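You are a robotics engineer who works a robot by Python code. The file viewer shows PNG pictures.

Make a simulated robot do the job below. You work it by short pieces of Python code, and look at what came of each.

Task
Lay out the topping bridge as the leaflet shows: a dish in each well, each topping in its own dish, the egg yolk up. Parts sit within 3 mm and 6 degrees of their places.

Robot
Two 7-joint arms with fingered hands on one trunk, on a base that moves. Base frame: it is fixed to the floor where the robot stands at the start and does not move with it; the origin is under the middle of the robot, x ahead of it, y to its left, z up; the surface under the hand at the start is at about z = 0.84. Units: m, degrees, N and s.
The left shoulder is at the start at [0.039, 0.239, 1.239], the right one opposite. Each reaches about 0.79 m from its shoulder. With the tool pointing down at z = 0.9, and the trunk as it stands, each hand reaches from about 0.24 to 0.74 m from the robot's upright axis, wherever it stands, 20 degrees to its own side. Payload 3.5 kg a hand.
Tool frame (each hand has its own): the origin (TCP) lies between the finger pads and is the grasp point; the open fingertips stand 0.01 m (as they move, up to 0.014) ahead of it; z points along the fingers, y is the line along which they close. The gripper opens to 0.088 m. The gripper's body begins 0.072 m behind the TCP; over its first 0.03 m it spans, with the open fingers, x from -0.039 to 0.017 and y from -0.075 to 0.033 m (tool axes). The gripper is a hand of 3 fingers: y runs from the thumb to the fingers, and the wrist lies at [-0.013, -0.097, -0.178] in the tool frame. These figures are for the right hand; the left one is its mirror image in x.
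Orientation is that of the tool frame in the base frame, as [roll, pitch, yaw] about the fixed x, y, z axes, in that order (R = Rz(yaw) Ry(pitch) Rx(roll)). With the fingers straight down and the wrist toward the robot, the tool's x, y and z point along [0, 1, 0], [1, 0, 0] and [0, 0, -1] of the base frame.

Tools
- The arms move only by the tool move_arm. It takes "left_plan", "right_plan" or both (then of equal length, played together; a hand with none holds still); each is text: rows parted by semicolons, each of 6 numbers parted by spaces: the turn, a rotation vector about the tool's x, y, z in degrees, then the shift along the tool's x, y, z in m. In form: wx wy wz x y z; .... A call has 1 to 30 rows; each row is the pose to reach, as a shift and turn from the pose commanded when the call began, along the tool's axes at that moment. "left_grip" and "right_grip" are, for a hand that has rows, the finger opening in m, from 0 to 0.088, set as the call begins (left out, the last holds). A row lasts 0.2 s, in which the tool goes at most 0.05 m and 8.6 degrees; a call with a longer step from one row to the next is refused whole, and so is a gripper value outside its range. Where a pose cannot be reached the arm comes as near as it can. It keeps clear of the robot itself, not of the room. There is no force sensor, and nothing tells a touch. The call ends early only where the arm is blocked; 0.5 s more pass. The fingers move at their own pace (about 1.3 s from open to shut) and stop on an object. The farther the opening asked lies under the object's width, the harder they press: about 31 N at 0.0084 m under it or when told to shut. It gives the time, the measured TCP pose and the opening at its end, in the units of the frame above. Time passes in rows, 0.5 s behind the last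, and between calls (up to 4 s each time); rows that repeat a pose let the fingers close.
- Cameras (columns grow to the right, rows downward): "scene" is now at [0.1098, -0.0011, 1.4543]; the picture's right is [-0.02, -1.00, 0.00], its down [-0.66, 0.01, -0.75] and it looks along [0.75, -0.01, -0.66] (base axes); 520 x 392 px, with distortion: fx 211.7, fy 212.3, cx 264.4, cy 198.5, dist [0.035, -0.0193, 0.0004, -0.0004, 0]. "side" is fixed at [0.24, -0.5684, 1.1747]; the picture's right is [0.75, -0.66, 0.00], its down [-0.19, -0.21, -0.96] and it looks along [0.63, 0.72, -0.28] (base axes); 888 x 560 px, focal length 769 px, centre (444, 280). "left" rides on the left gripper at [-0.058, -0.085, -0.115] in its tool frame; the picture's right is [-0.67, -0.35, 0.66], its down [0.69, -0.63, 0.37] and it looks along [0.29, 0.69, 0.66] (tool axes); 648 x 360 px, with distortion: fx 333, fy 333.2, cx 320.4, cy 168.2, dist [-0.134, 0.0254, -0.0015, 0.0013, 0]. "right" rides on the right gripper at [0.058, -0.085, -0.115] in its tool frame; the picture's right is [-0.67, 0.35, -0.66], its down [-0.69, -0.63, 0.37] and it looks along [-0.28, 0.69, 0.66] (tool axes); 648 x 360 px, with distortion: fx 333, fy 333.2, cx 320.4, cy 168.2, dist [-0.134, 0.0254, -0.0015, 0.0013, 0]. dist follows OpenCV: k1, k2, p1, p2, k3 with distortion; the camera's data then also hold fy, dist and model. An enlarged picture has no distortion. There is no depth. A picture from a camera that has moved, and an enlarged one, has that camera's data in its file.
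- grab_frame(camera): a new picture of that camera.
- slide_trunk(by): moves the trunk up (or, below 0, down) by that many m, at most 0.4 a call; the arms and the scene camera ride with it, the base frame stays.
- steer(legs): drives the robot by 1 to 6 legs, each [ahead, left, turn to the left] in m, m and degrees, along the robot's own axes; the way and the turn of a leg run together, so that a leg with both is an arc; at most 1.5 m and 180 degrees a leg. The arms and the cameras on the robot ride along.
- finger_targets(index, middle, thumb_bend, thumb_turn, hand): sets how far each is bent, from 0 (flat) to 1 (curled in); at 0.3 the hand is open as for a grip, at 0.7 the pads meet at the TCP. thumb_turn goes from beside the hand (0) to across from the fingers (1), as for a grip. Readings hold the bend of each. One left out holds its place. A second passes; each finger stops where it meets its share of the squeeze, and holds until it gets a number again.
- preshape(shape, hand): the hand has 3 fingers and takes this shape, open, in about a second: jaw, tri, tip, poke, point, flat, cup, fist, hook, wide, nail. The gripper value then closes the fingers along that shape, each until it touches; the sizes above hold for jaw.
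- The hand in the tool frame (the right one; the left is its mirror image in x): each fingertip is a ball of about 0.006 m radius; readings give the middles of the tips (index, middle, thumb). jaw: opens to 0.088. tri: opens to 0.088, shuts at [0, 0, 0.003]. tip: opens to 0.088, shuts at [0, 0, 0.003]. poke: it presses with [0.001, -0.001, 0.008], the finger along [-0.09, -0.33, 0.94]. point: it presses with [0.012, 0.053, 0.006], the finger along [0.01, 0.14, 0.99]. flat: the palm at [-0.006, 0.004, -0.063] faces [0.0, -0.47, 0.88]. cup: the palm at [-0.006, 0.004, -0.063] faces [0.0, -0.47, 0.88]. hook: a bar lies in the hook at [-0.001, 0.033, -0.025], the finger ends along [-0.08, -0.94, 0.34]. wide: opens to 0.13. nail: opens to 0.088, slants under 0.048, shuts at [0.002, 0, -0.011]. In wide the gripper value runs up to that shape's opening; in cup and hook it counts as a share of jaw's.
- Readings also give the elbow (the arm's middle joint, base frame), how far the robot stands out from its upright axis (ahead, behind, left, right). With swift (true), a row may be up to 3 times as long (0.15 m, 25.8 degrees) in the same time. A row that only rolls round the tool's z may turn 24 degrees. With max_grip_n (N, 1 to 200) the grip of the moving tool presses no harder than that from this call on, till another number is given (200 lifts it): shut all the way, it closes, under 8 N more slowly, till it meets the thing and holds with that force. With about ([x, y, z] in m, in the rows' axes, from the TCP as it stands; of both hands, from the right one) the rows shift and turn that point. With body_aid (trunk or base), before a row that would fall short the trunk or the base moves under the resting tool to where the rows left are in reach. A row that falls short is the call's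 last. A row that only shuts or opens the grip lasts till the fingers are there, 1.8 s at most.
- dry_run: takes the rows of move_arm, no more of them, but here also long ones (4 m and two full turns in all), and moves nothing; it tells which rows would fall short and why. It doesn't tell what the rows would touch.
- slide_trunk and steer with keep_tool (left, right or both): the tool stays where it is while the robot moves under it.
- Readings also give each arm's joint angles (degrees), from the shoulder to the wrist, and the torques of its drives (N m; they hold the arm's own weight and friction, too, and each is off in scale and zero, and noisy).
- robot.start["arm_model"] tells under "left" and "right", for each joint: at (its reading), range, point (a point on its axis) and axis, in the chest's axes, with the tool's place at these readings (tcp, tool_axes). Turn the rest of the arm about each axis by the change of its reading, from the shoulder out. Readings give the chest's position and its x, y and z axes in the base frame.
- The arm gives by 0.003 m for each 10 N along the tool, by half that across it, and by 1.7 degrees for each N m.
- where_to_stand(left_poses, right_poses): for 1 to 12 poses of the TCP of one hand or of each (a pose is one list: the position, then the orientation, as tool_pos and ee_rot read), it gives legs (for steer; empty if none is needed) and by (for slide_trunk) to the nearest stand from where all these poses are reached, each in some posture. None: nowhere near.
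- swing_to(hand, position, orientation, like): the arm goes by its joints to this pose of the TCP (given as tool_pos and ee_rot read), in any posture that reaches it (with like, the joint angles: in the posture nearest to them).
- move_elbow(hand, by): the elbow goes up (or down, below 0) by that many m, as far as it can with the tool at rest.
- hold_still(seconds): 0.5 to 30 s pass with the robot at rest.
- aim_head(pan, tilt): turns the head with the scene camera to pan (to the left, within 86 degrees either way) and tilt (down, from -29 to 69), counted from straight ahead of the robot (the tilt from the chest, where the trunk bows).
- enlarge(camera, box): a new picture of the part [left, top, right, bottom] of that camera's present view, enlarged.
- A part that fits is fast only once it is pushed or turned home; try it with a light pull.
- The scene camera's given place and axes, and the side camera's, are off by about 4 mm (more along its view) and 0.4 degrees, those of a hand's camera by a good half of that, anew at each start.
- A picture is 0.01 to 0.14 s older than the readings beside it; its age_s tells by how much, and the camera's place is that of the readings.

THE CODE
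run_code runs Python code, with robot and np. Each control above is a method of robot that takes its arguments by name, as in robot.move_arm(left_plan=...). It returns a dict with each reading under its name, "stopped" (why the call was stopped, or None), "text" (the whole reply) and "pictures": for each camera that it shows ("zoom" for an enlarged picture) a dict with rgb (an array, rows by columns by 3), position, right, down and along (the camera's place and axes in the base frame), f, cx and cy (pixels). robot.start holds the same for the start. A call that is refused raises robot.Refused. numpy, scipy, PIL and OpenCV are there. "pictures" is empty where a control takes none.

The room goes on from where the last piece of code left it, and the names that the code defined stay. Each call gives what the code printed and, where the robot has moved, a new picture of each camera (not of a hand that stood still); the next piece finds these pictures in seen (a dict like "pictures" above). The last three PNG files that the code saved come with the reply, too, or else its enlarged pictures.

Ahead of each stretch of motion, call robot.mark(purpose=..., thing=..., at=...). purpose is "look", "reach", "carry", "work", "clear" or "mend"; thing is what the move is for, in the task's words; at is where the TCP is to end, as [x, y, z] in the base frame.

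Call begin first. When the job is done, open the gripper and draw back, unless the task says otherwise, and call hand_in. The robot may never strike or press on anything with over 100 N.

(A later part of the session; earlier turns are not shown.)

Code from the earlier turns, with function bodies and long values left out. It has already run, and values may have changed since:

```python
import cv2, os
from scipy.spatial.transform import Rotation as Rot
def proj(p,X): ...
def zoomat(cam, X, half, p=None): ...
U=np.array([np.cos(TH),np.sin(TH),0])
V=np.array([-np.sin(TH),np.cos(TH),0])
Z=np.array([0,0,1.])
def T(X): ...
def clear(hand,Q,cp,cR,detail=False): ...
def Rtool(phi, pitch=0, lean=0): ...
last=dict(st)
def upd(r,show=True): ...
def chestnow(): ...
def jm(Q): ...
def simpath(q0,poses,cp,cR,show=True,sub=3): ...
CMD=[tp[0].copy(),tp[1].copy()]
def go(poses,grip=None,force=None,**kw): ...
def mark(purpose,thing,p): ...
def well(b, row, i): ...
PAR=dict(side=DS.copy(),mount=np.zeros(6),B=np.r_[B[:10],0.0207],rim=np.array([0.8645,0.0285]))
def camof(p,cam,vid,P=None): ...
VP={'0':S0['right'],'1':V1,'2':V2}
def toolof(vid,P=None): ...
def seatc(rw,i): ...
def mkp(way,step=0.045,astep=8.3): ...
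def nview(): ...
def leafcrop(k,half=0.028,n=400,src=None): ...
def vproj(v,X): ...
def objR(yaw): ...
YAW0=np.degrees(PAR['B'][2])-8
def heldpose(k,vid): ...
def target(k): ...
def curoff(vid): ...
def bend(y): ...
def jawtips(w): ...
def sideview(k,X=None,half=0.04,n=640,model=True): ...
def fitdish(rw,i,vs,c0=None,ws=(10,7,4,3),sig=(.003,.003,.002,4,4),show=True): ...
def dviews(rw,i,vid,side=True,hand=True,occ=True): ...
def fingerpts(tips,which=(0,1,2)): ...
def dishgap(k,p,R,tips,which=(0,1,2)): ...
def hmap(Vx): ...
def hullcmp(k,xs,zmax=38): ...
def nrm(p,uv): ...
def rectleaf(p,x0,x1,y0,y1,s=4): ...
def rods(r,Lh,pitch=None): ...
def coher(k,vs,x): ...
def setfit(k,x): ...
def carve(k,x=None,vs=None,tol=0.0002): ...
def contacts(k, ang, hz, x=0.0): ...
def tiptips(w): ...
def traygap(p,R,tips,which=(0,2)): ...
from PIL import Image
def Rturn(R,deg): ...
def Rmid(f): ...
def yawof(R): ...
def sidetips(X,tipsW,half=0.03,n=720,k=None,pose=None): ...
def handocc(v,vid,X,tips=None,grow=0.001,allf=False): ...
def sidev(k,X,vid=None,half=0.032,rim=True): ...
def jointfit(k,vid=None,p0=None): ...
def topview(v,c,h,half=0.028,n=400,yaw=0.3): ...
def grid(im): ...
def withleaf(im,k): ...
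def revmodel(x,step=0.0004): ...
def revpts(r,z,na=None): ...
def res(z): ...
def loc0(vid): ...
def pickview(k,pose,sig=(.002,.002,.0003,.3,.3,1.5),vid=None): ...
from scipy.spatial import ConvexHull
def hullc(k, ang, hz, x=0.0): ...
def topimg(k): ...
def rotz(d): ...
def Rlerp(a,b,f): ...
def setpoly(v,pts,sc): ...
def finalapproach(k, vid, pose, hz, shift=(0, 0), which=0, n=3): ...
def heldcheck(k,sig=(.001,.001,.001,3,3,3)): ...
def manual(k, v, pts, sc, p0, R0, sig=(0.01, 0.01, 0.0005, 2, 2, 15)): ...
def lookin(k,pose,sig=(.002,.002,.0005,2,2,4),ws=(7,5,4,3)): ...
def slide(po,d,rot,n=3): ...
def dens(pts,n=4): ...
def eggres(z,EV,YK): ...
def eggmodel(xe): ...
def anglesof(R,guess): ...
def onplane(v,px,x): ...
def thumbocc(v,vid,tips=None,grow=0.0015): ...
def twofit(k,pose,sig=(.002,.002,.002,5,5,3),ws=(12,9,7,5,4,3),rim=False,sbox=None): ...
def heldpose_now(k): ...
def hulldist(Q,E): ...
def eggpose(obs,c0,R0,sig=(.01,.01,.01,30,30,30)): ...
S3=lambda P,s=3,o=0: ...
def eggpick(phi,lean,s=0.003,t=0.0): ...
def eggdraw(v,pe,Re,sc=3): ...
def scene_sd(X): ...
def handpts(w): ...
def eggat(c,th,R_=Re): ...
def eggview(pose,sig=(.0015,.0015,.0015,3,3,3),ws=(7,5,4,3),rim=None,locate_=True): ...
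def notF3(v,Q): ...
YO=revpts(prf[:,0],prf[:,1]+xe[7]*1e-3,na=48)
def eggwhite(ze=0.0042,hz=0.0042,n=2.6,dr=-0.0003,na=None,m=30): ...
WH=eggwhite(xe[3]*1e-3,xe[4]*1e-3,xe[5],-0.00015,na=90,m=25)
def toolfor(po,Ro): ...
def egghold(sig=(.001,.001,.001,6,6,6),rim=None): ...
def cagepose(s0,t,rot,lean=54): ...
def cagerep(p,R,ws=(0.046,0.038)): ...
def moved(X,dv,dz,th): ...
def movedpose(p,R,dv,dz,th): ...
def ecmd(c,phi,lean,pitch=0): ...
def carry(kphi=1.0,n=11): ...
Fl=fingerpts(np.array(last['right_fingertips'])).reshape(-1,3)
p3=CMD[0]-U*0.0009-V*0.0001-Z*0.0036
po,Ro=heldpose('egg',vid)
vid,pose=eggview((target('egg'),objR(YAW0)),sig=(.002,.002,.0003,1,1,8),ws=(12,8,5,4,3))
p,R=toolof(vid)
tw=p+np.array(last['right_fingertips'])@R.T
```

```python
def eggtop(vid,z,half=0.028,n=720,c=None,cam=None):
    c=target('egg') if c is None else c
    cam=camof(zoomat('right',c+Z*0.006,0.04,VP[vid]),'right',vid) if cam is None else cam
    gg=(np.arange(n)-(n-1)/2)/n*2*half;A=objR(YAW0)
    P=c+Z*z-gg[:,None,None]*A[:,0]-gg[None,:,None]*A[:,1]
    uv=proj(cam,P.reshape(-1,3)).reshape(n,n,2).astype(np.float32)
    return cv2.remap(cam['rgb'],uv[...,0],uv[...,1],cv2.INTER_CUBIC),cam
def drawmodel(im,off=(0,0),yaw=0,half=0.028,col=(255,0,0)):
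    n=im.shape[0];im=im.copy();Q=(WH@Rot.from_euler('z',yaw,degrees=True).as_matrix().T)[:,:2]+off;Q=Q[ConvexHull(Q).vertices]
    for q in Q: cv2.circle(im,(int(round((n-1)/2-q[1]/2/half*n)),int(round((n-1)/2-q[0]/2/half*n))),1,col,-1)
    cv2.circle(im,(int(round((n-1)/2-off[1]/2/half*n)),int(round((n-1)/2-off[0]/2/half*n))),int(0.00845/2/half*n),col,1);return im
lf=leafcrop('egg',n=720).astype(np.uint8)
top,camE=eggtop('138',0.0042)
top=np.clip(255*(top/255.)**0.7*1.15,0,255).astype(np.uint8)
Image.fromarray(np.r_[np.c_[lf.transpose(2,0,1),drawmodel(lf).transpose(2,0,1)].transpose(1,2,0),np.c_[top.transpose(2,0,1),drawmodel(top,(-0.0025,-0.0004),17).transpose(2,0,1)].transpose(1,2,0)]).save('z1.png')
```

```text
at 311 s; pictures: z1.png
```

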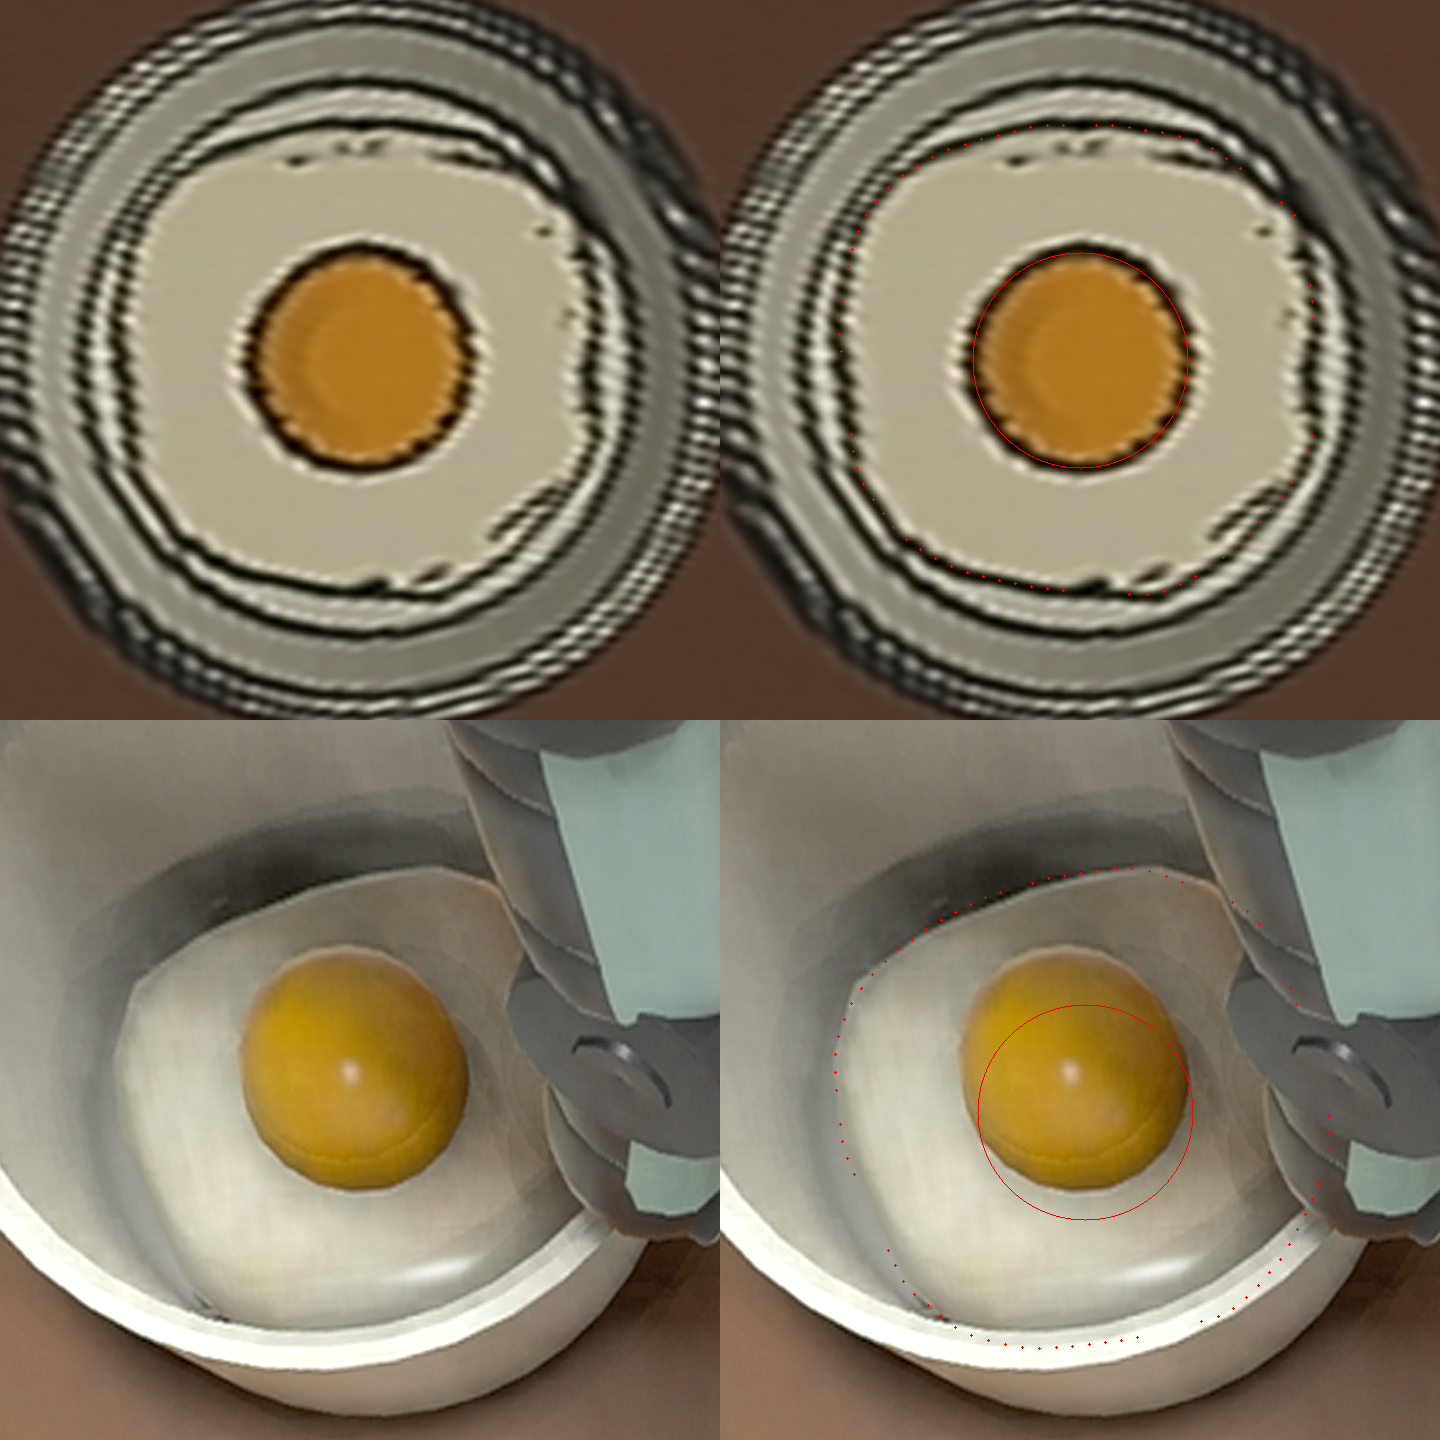

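```python
def notrim(v,Q):
    c=seatc('F',2);a=np.radians(np.arange(0,360,5));H=vproj(v,c+0.0258*np.c_[np.cos(a),np.sin(a),0*a]);return hulldist(H,Q)<-3
vid,pose=eggview((target('egg')-U*0.0025,objR(YAW0+17)),sig=(.002,.002,.0001,.7,.7,8),ws=(7,5,4,3),rim=notrim)
print('egg rel target',(T(pose[0]-target('egg'))*1e3).round(1),'yaw',yawof(pose[1]),'seat-well',T(seatc('F',2)-well(PAR['B'],'F',2))*1e3)
pE,RE_=pose
from scipy.spatial import cKDTree
kY=cKDTree(YO);kW=cKDTree(WH)
for hz in (0.012,0.013,0.014,0.015,0.016):
    ys=np.arange(0.02,0.005,-0.0001);d,j=kY.query(np.c_[0*ys,ys,0*ys+hz]);i=np.argmax(d<0.006);n_=np.array([0,ys[i],hz])-YO[j[i]]
    F=fingerpts(np.array([[0,0.0147,0],[0,-0.0147,0]]),(0,2)).reshape(-1,3)*[1,1,-1]+[0,0,hz]
    r_=np.linalg.norm(F[:,:2],axis=1);wt=np.array([WH[abs(np.linalg.norm(WH[:,:2],axis=1)-min(r,0.018))<0.0008,2].max() for r in r_])
    print(hz,'contact y %.1f slope %.0f'%(ys[i]*1e3,np.degrees(np.arcsin(n_[2]/np.linalg.norm(n_)))),'over white %.1f'%((F[:,2]-wt)[r_<0.0195].min()*1e3))
cp,cR=chestnow()
for ph in (45,50,55,60,68,77):
    R_=Rtool(ph);p_=pE+Z*0.014-R_@np.array([0,0,0.003])
    ps=mkp([(CMD[0],CMD[1]),(p_,R_)]);qq=simpath(last['right_joint angles'],ps,cp,cR,show=False);D=clear('right',qq,cp,cR,True)
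    print(ph,qq[-1].round(0),'jm %.0f leaf %.3f'%(jm(qq).min(),D['leaf'].min()),scene_sd(p_+fingerpts(np.array([[0,0.0147,0.003],[0,-0.0147,0.003]]),(0,2)).reshape(-1,3)@R_.T))
```

```text
view 139 [-0.5  0.2  0.  -2.4  1.2 -0.2] n 679 med 0.24 inl 0.99 | true-cmd uvz [-0.4  1.2 -0.9] [-0.01 -0.08  0.24] {'sB0': [0.6, -0.1], 'sB1': [-1.0, 0.9], 'sB2': [0.3, -0.7], 'sB3': [-0.2, 0.5], 'sF0': [-0.8, 0.0], 'sF1': [0.2, 0.2], 'sF2': [0.1, -0.1], 'sF3': [-0.8, -0.9]}
egg centre [0.8137 0.1945 0.9025] normal [ 0.041 -0.009  0.999] cost 31.7 tips (along,across,t) [[34.7, 5.5, 22.1], [-28.4, 1.4, 22.6]]
egg rel target [-3.  -0.9 -0.1] yaw 17.76551862060467 seat-well [ 0.08378825 -0.14981487 19.4033508 ]
0.012 contact y 13.7 slope 10 over white -2.8
0.013 contact y 13.4 slope 20 over white -1.8
0.014 contact y 13.0 slope 31 over white -0.8
0.015 contact y 12.2 slope 43 over white 0.2
0.016 contact y 11.1 slope 57 over white 1.2
45 [-38.  76.  16. 113.  54. -63.  88.] jm 22 leaf 0.012 {'F2': -0.4, 'F3': 34.7, 'step': 8.1}
50 [-40.  76.  17. 113.  54. -57.  81.] jm 22 leaf 0.019 {'F2': -0.3, 'F3': 33.4, 'step': 8.1}
55 [-42.  77.  18. 112.  55. -52.  73.] jm 22 leaf 0.026 {'F2': -0.2, 'F3': 32.4, 'step': 8.1}
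60 [-44.  78.  19. 110.  57. -46.  66.] jm 22 leaf 0.034 {'F2': -0.1, 'F3': 31.4, 'step': 8.1}
68 [-47.  81.  19. 108.  62. -37.  53.] jm 19 leaf 0.039 {'F2': 0.2, 'F3': 30.3, 'step': 8.1}
77 [-51.  87.  18. 105.  72. -25.  35.] jm 15 leaf 0.036 {'F2': 0.5, 'F3': 29.7, 'step': 8.1}
at 311 s; pictures: z1.png
```

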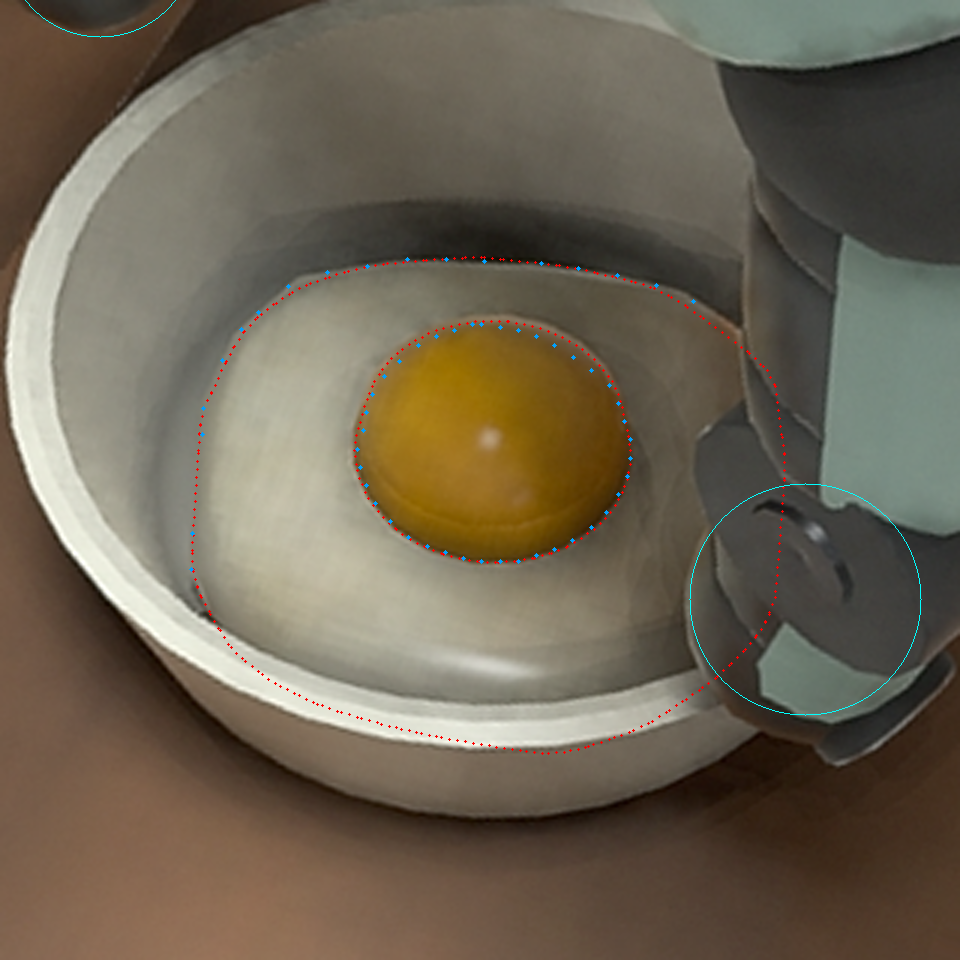

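```python
off=curoff(vid)
R_=Rtool(69);pgr=pE+Z*0.0185-R_@np.array([0,-0.0003,0.003])-off
mark('mend','egg',pgr)
upd(robot.preshape(shape='tip',hand='right'))
ph=pgr.copy();ph[2]=CMD[0][2]+0.001
ps=[(CMD[0]+(ph-CMD[0])*f,Rlerp(CMD[1],R_,f)) for f in (0.2,0.4,0.6,0.8,1.0)]+[(ph+(pgr-ph)*f,R_) for f in (0.15,0.6,1.0)]
go(ps,grip=0.016)
vid,pose=eggview((pE,RE_),sig=(.002,.002,.0001,.7,.7,8),ws=(7,5,4,3),rim=notrim)
p,R=toolof(vid);tw=p+np.array(last['right_fingertips'])@R.T
print('egg rel target',(T(pose[0]-target('egg'))*1e3).round(1),'yaw',yawof(pose[1]));print('tips rel egg (tool axes)',((tw-pose[0])@R*1e3).round(1).tolist())
Image.fromarray(sidetips(seatc('F',2),tw[[0,2]],half=0.04)).save('z2.png')
```

```text
t 311.8 stop None | TCP(uvz) [0.8159 0.1969 0.9299] phi 59.6 zax [ 0.006 -0.007 -1.   ] w 0.0832 | q [-46.5, 79.6, 22.4, 111.2, 59.9, -47.5, 65.7] elb [ 0.765 -0.154  1.222] chest z 1.2361
Traceback (most recent call last):
  File "code290", line 6, in <module>
    ps=[(CMD[0]+(ph-CMD[0])*f,Rlerp(CMD[1],R_,f)) for f in (0.2,0.4,0.6,0.8,1.0)]+[(ph+(pgr-ph)*f,R_) for f in (0.15,0.6,1.0)]
                              ~~~~~^^^^^^^^^^^^^
  File "code227", line 4, in Rlerp
    def Rlerp(a,b,f): return Rtool(*[x+(y-x)*f for x,y in zip(a,b)])
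                             ~~~~~^^^^^^^^^^^^^^^^^^^^^^^^^^^^^^^^^^
  File "code13", line 57, in Rtool
    a=np.radians(phi+8);y=np.array([np.cos(a),np.sin(a),0]);z=np.array([0,0,-1.]);x=np.cross(y,z)
                          ~~~~~~~~^^^^^^^^^^^^^^^^^^^^^^^^^
ValueError: setting an array element with a sequence. The requested array has an inhomogeneous shape after 1 dimensions. The detected shape was (3,) + inhomogeneous part.
at 312 s; pictures: scene, right, side
```

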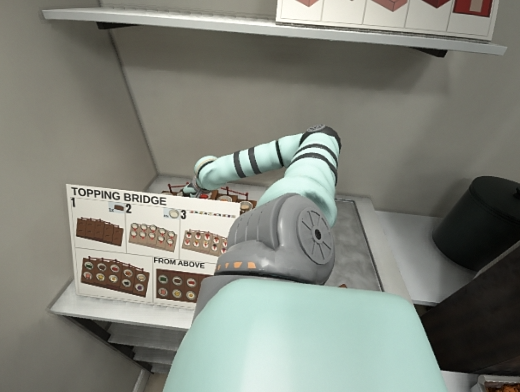

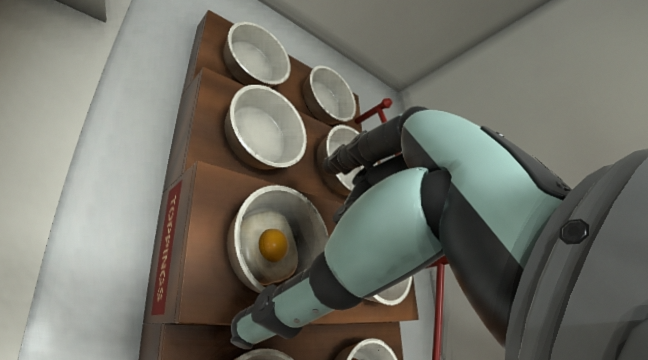

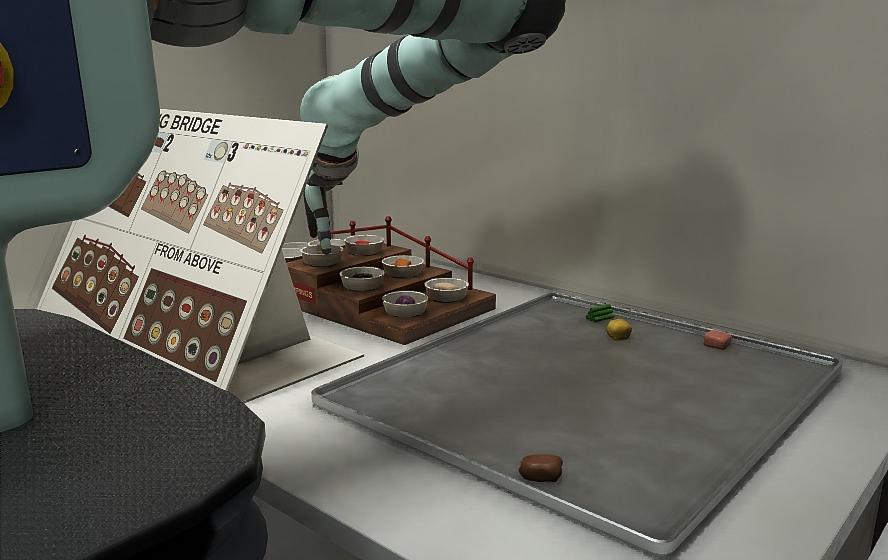

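```python
vid,pose=eggview((pE,RE_),sig=(.002,.002,.0001,.7,.7,8),ws=(7,5,4,3),rim=notrim)
print('egg rel target',(T(pose[0]-target('egg'))*1e3).round(1),'yaw',yawof(pose[1]))
a0=anglesof(CMD[1],(60,0,0))
ps=[(CMD[0]+(ph-CMD[0])*f,Rlerp(a0,(69,0,0),f)) for f in (0.2,0.4,0.6,0.8,1.0)]+[(ph+(pgr-ph)*f,R_) for f in (0.1,0.55,1.0)]
go(ps,grip=0.016,force=8)
vid,pose=eggview((pE,RE_),sig=(.002,.002,.0001,.7,.7,8),ws=(7,5,4,3),rim=notrim)
p,R=toolof(vid);tw=p+np.array(last['right_fingertips'])@R.T
print('egg rel target',(T(pose[0]-target('egg'))*1e3).round(1),'yaw',yawof(pose[1]));print('tips rel egg (tool axes)',((tw-pose[0])@R*1e3).round(1).tolist())
Image.fromarray(sidetips(seatc('F',2),tw[[0,2]],half=0.04)).save('z2.png')
```

```text
view 140 [-0.5  0.2  0.  -2.3  1.3 -0.1] n 680 med 0.23 inl 0.99 | true-cmd uvz [-0.4  1.2 -0.8] [-0.02 -0.08  0.24] {'sB0': [0.6, -0.1], 'sB1': [-1.0, 0.9], 'sB2': [0.3, -0.7], 'sB3': [-0.2, 0.5], 'sF0': [-0.8, 0.0], 'sF1': [0.2, 0.2], 'sF2': [0.1, -0.1], 'sF3': [-0.8, -0.9]}
egg centre [0.8137 0.1944 0.9025] normal [ 0.041 -0.008  0.999] cost 36.4 tips (along,across,t) [[52.2, 0.7, 25.0], [-46.7, 1.8, 24.8]]
egg rel target [-3.  -0.9 -0.1] yaw 17.695613334985758
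t 313.9 stop None | TCP(uvz) [0.8149 0.195  0.9223] phi 68.8 zax [ 0.003  0.003 -1.   ] w 0.0173 | q [-49.1, 81.0, 21.5, 108.5, 63.9, -36.4, 50.3] elb [ 0.765 -0.156  1.23 ] chest z 1.2361
EXTRA {"right joints allow a turn about the tool's z of": [90.0, -10.0]}
   err mm [0.8 1.4 1.4] deg [-0.2 -0.1  0.2] swivel 18 leaf 0.043 tips [[-0.0003, 0.0131, 0.0029], [-0.0073, -0.0032, -0.0401], [0.0006, -0.0139, 0.002]]
view 141 [-1.2 -1.  -0.  -0.8 -0.2 -0.2] n 534 med 0.25 inl 0.98 | true-cmd uvz [-0.6  0.7 -1. ] [-0.17 -0.13  0.32] {'sB0': [0.7, -0.2], 'sB2': [0.3, -1.0], 'sB3': [-0.2, 0.2], 'sF0': [-0.7, -0.0], 'sF1': [0.3, 0.0], 'sF2': [0.1, -0.3], 'sF3': [-0.8, -1.2]}
egg centre [0.8137 0.1942 0.9025] normal [ 0.053 -0.026  0.998] cost 8.0 tips (along,across,t) [[13.2, 0.8, 14.4], [-13.8, 1.8, 15.3]]
egg rel target [-3. -1. -0.] yaw 18.52832218484711
tips rel egg (tool axes) [[-0.3, 13.1, -18.5], [-7.3, -3.2, -61.5], [0.6, -13.9, -19.4]]
at 314 s; pictures: scene, right, side, z1.png, z2.png
```

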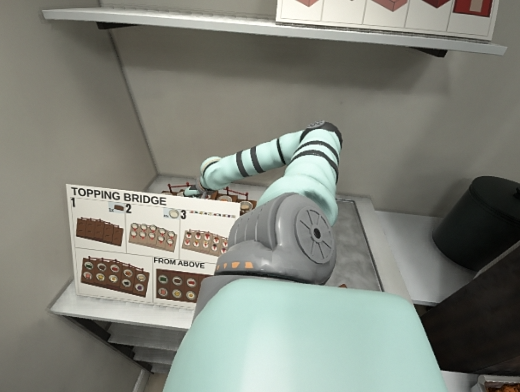

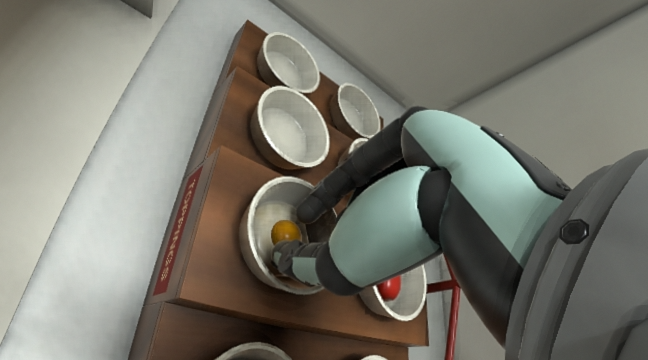

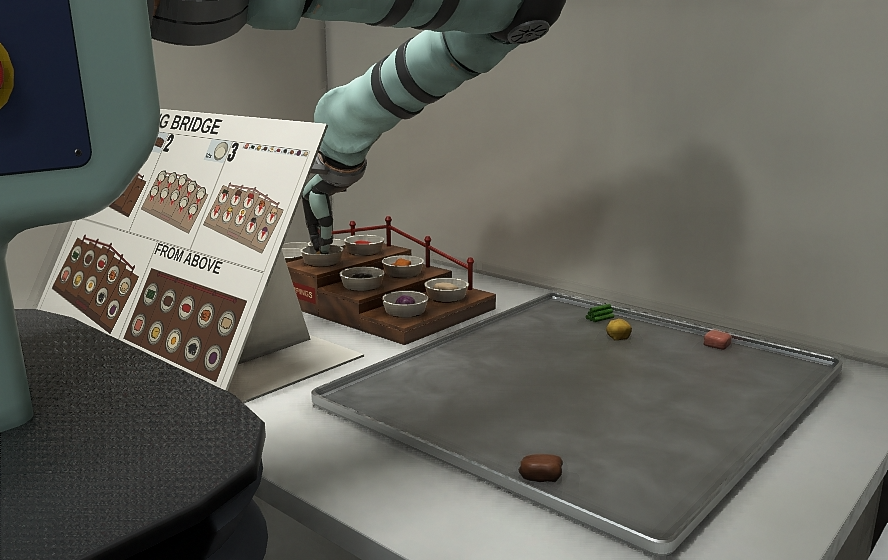

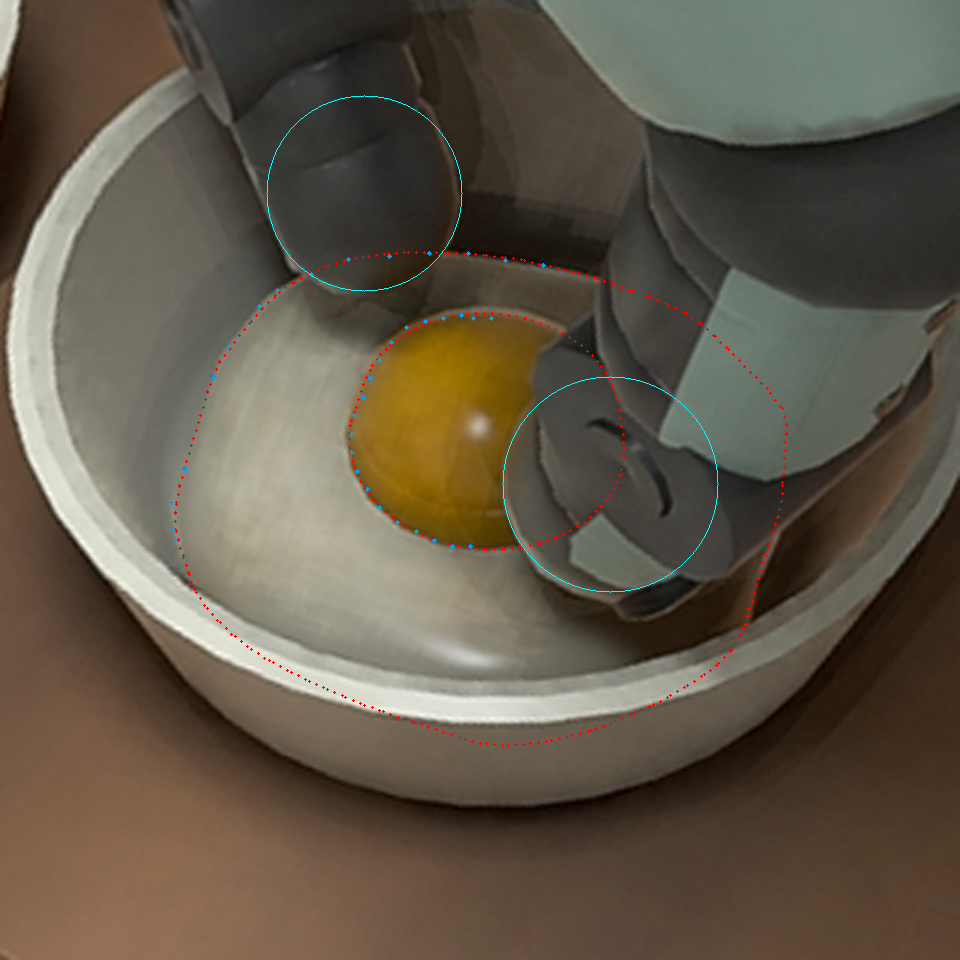

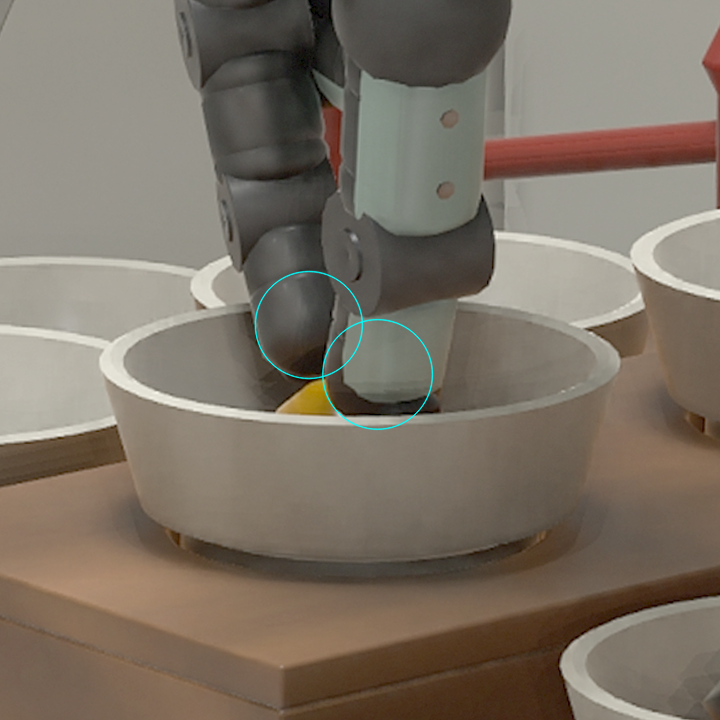

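```python
p4=CMD[0]-Z*0.0042
go([(CMD[0]-Z*0.003,CMD[1]),(p4,CMD[1])])
go([(p4,CMD[1])],grip=0.0,force=2)
vid,pose=eggview((pE,RE_),sig=(.002,.002,.0001,2,2,8),ws=(7,5,4,3),rim=notrim)
p,R=toolof(vid);tw=p+np.array(last['right_fingertips'])@R.T
print('egg rel target',(T(pose[0]-target('egg'))*1e3).round(1),'yaw',yawof(pose[1]));print('tips rel egg (tool axes)',((tw-pose[0])@R*1e3).round(1).tolist())
Image.fromarray(sidetips(seatc('F',2),tw[[0,2]],half=0.04)).save('z2.png')
```

```text
t 314.6 stop None | TCP(uvz) [0.8146 0.1931 0.9176] phi 68.8 zax [ 0.003  0.003 -1.   ] w 0.0192 | q [-48.1, 80.6, 20.2, 108.2, 63.0, -36.1, 50.4] elb [ 0.768 -0.157  1.229] chest z 1.2361
EXTRA {"right joints allow a turn about the tool's z of": [90.0, -10.0]}
   err mm [ 0.5 -0.5  0.9] deg [-0.2 -0.1  0.2] swivel 18 leaf 0.045 tips [[0.0001, 0.0136, 0.0026], [-0.0073, -0.0032, -0.0401], [0.0001, -0.0151, 0.0022]]
t 315.7 stop None | TCP(uvz) [0.8145 0.1931 0.9179] phi 68.8 zax [ 0.003  0.003 -1.   ] w 0.0134 | q [-48.2, 80.7, 20.3, 108.2, 63.1, -36.1, 50.4] elb [ 0.768 -0.157  1.229] chest z 1.2361
EXTRA {"right joints allow a turn about the tool's z of": [90.0, -10.0]}
   err mm [ 0.4 -0.5  1.2] deg [-0.2 -0.1  0.2] swivel 18 leaf 0.045 tips [[-0.0001, 0.0115, 0.0035], [-0.0065, -0.0039, -0.0419], [-0.0004, -0.0121, 0.0023]]
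view 142 [-0.  -0.7  0.2 -1.5  0.9 -0.1] n 506 med 0.25 inl 0.98 | true-cmd uvz [-0.9  0.3 -1. ] [-0.14 -0.11  0.31] {'sB0': [0.7, -0.3], 'sB2': [0.4, -1.0], 'sB3': [-0.2, 0.1], 'sF0': [-0.6, -0.0], 'sF1': [0.3, 0.0], 'sF2': [-0.0, -0.7], 'sF3': [-0.8, -1.2]}
egg centre [0.8138 0.1938 0.9025] normal [ 0.054 -0.044  0.998] cost 18.6 tips (along,across,t) [[11.5, 1.2, 9.4], [-12.0, 0.9, 11.0]]
egg rel target [-2.9 -1.2 -0. ] yaw 17.301385923165604
tips rel egg (tool axes) [[0.2, 11.3, -13.6], [-6.2, -4.1, -59.0], [-0.1, -12.3, -14.8]]
at 316 s; pictures: scene, right, side, z1.png, z2.png
```

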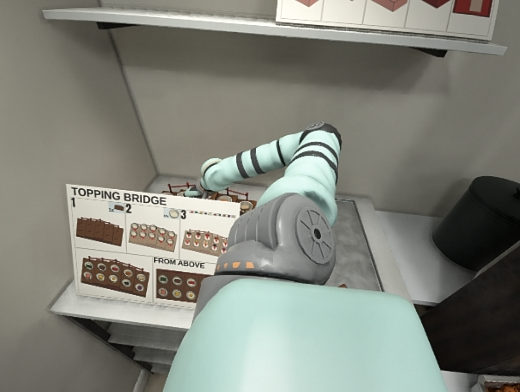

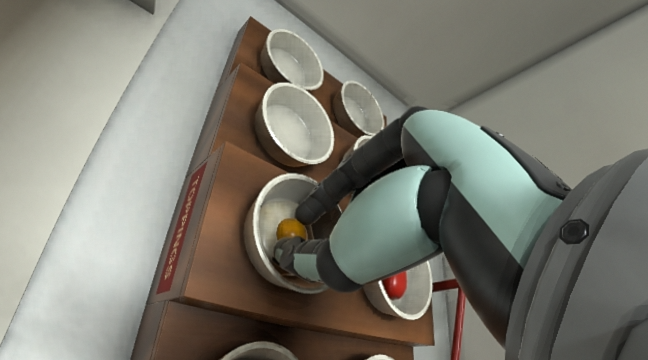

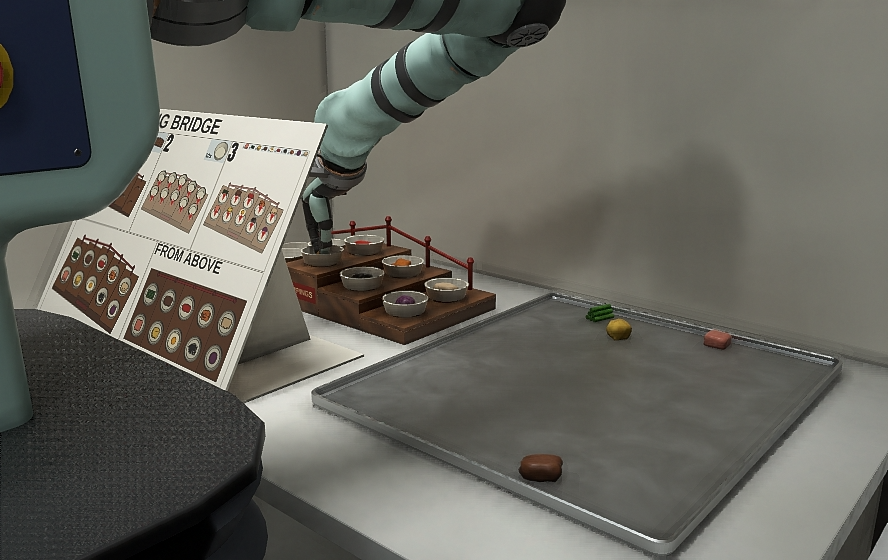

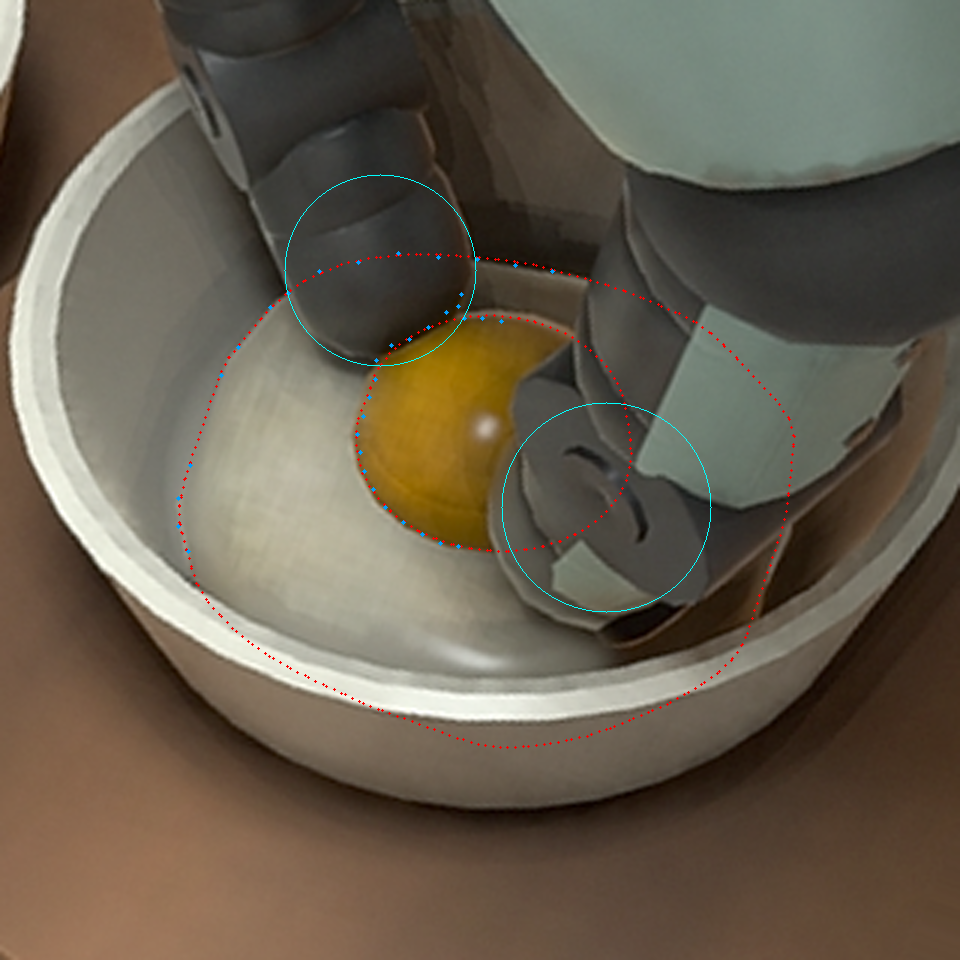

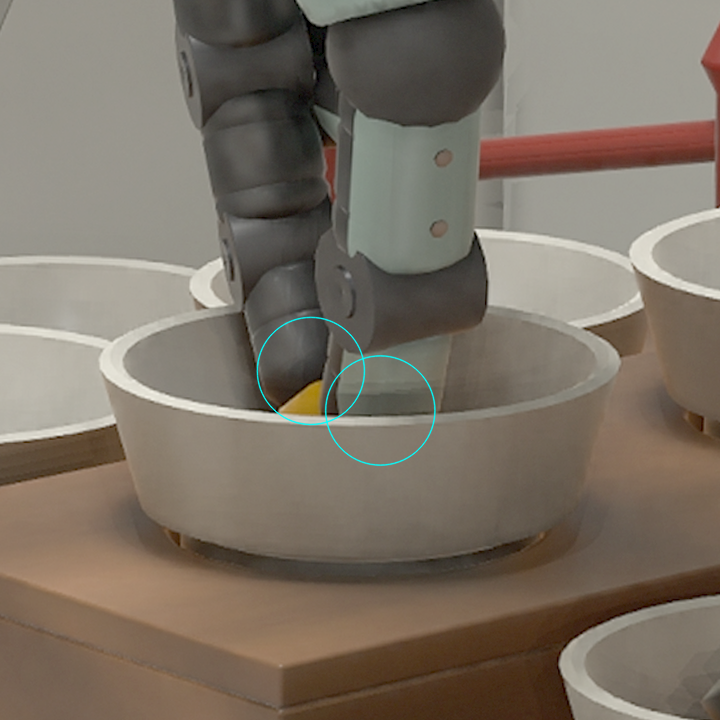

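```python
ps=slide(pose[0],U*0.0031+V*0.0011+Z*0.0007,-17.5,n=4)
go(ps)
vid,pose=eggview((target('egg'),objR(YAW0)),sig=(.002,.002,.0004,2,2,8),ws=(10,7,5,4,3),rim=notrim)
p,R=toolof(vid);tw=p+np.array(last['right_fingertips'])@R.T
print('egg rel well',(T(pose[0]-well(PAR['B'],'F',2))*1e3).round(1),'rel target',(T(pose[0]-target('egg'))*1e3).round(1),'yaw',yawof(pose[1]));print('tips rel egg (tool axes)',((tw-pose[0])@R*1e3).round(1).tolist())
Image.fromarray(sidetips(seatc('F',2),tw[[0,2]],half=0.04)).save('z2.png')
```

```text
t 316.9 stop None | TCP(uvz) [0.8169 0.1939 0.9189] phi 51.5 zax [-0.003  0.005 -1.   ] w 0.0114 | q [-41.4, 75.3, 19.4, 112.0, 55.9, -55.5, 76.1] elb [ 0.759 -0.158  1.197] chest z 1.2361
EXTRA {"right joints allow a turn about the tool's z of": [70.0, -20.0]}
   err mm [-0.2 -0.9  1.5] deg [-0.1  0.3  0. ] swivel 9 leaf 0.026 tips [[0.0012, 0.0101, 0.003], [-0.0064, -0.003, -0.0427], [0.0002, -0.0114, 0.0022]]
view 143 [ 0.2 -0.2 -1.7 -0.7  2.4  0.3] n 626 med 0.21 inl 0.98 | true-cmd uvz [-0.7  0.6 -0.3] [-0.06  0.33  0.04] {'sB0': [0.6, -0.2], 'sB1': [-1.0, 0.7], 'sB2': [0.3, -0.9], 'sB3': [-0.3, 0.3], 'sF0': [-0.7, 0.0], 'sF1': [0.2, 0.1], 'sF2': [-0.0, -0.6], 'sF3': [-0.7, -1.1]}
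egg centre [0.8166 0.195  0.9025] normal [ 0.054 -0.066  0.996] cost 7.5 tips (along,across,t) [[10.6, 2.6, 11.3], [-10.9, 1.6, 12.5]]
egg rel well [-0.1 -0.3  2.4] rel target [-0.1  0.  -0.1] yaw 4.315663964490706
tips rel egg (tool axes) [[1.4, 10.4, -15.6], [-6.2, -2.7, -61.3], [0.4, -11.1, -16.4]]
at 317 s; pictures: scene, right, side, z1.png, z2.png
```

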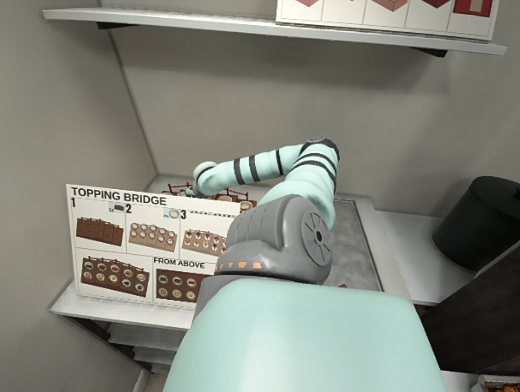

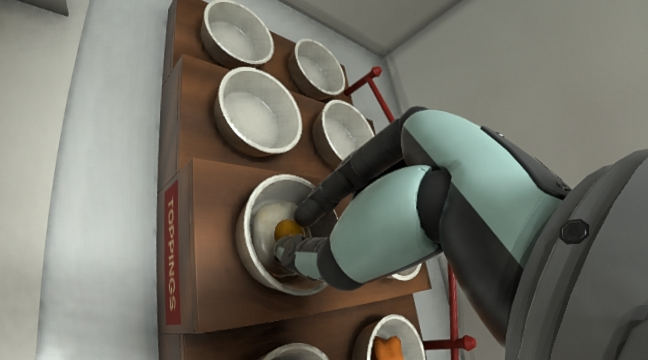

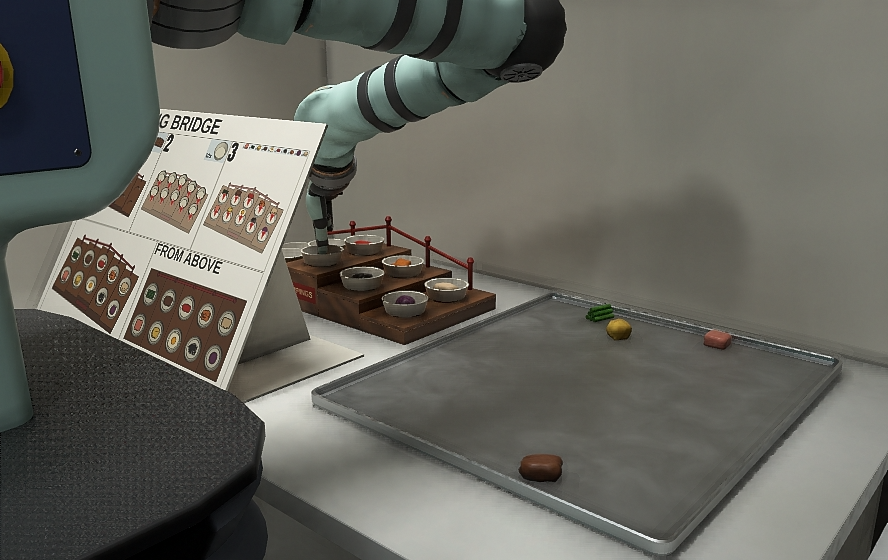

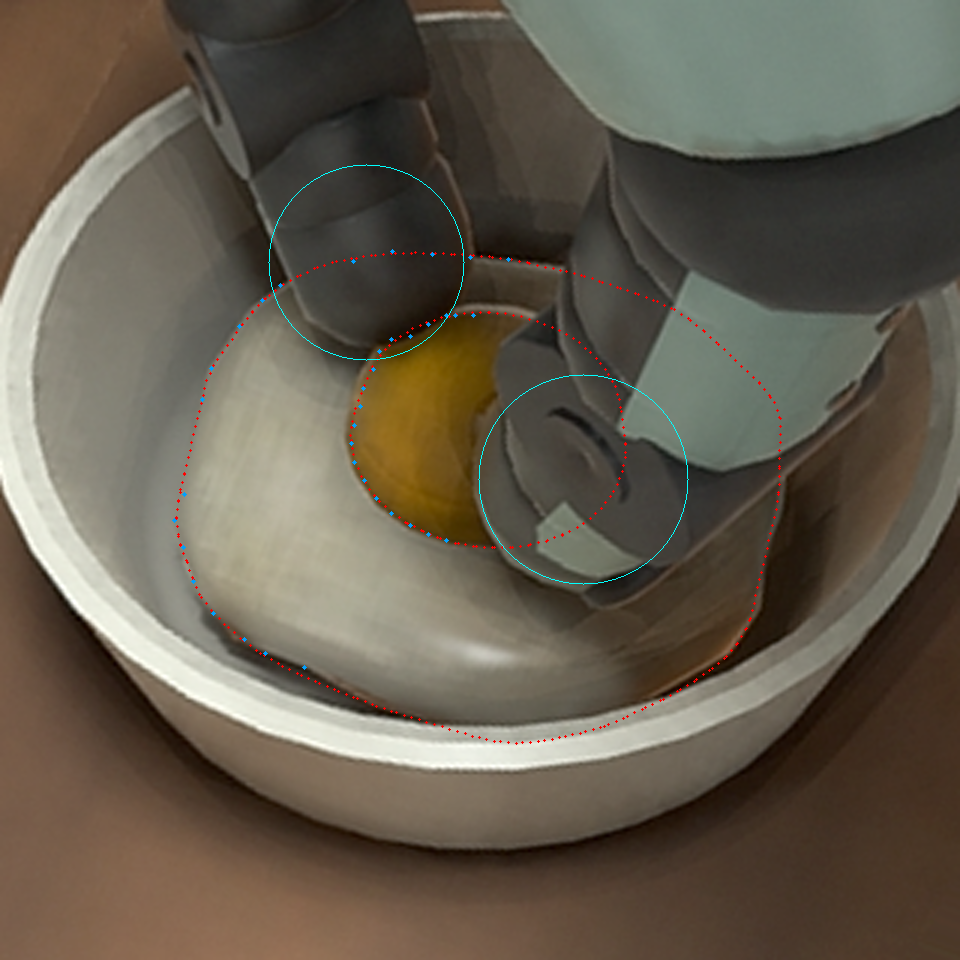

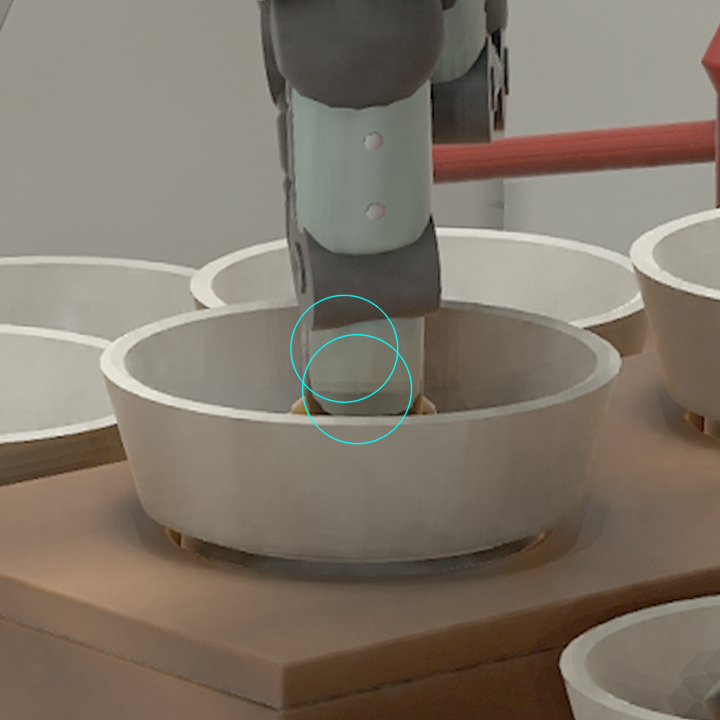

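```python
top,camE=eggtop(vid,0.0042);top=np.clip(255*(top/255.)**0.7*1.15,0,255).astype(np.uint8)
Image.fromarray(np.r_[np.concatenate([top,drawmodel(top,(0,0),0)],1),np.concatenate([drawmodel(top,(0,0),4),drawmodel(top,(0,0),-4)],1)]).save('z1.png')
```

```text
at 317 s; pictures: z1.png
```

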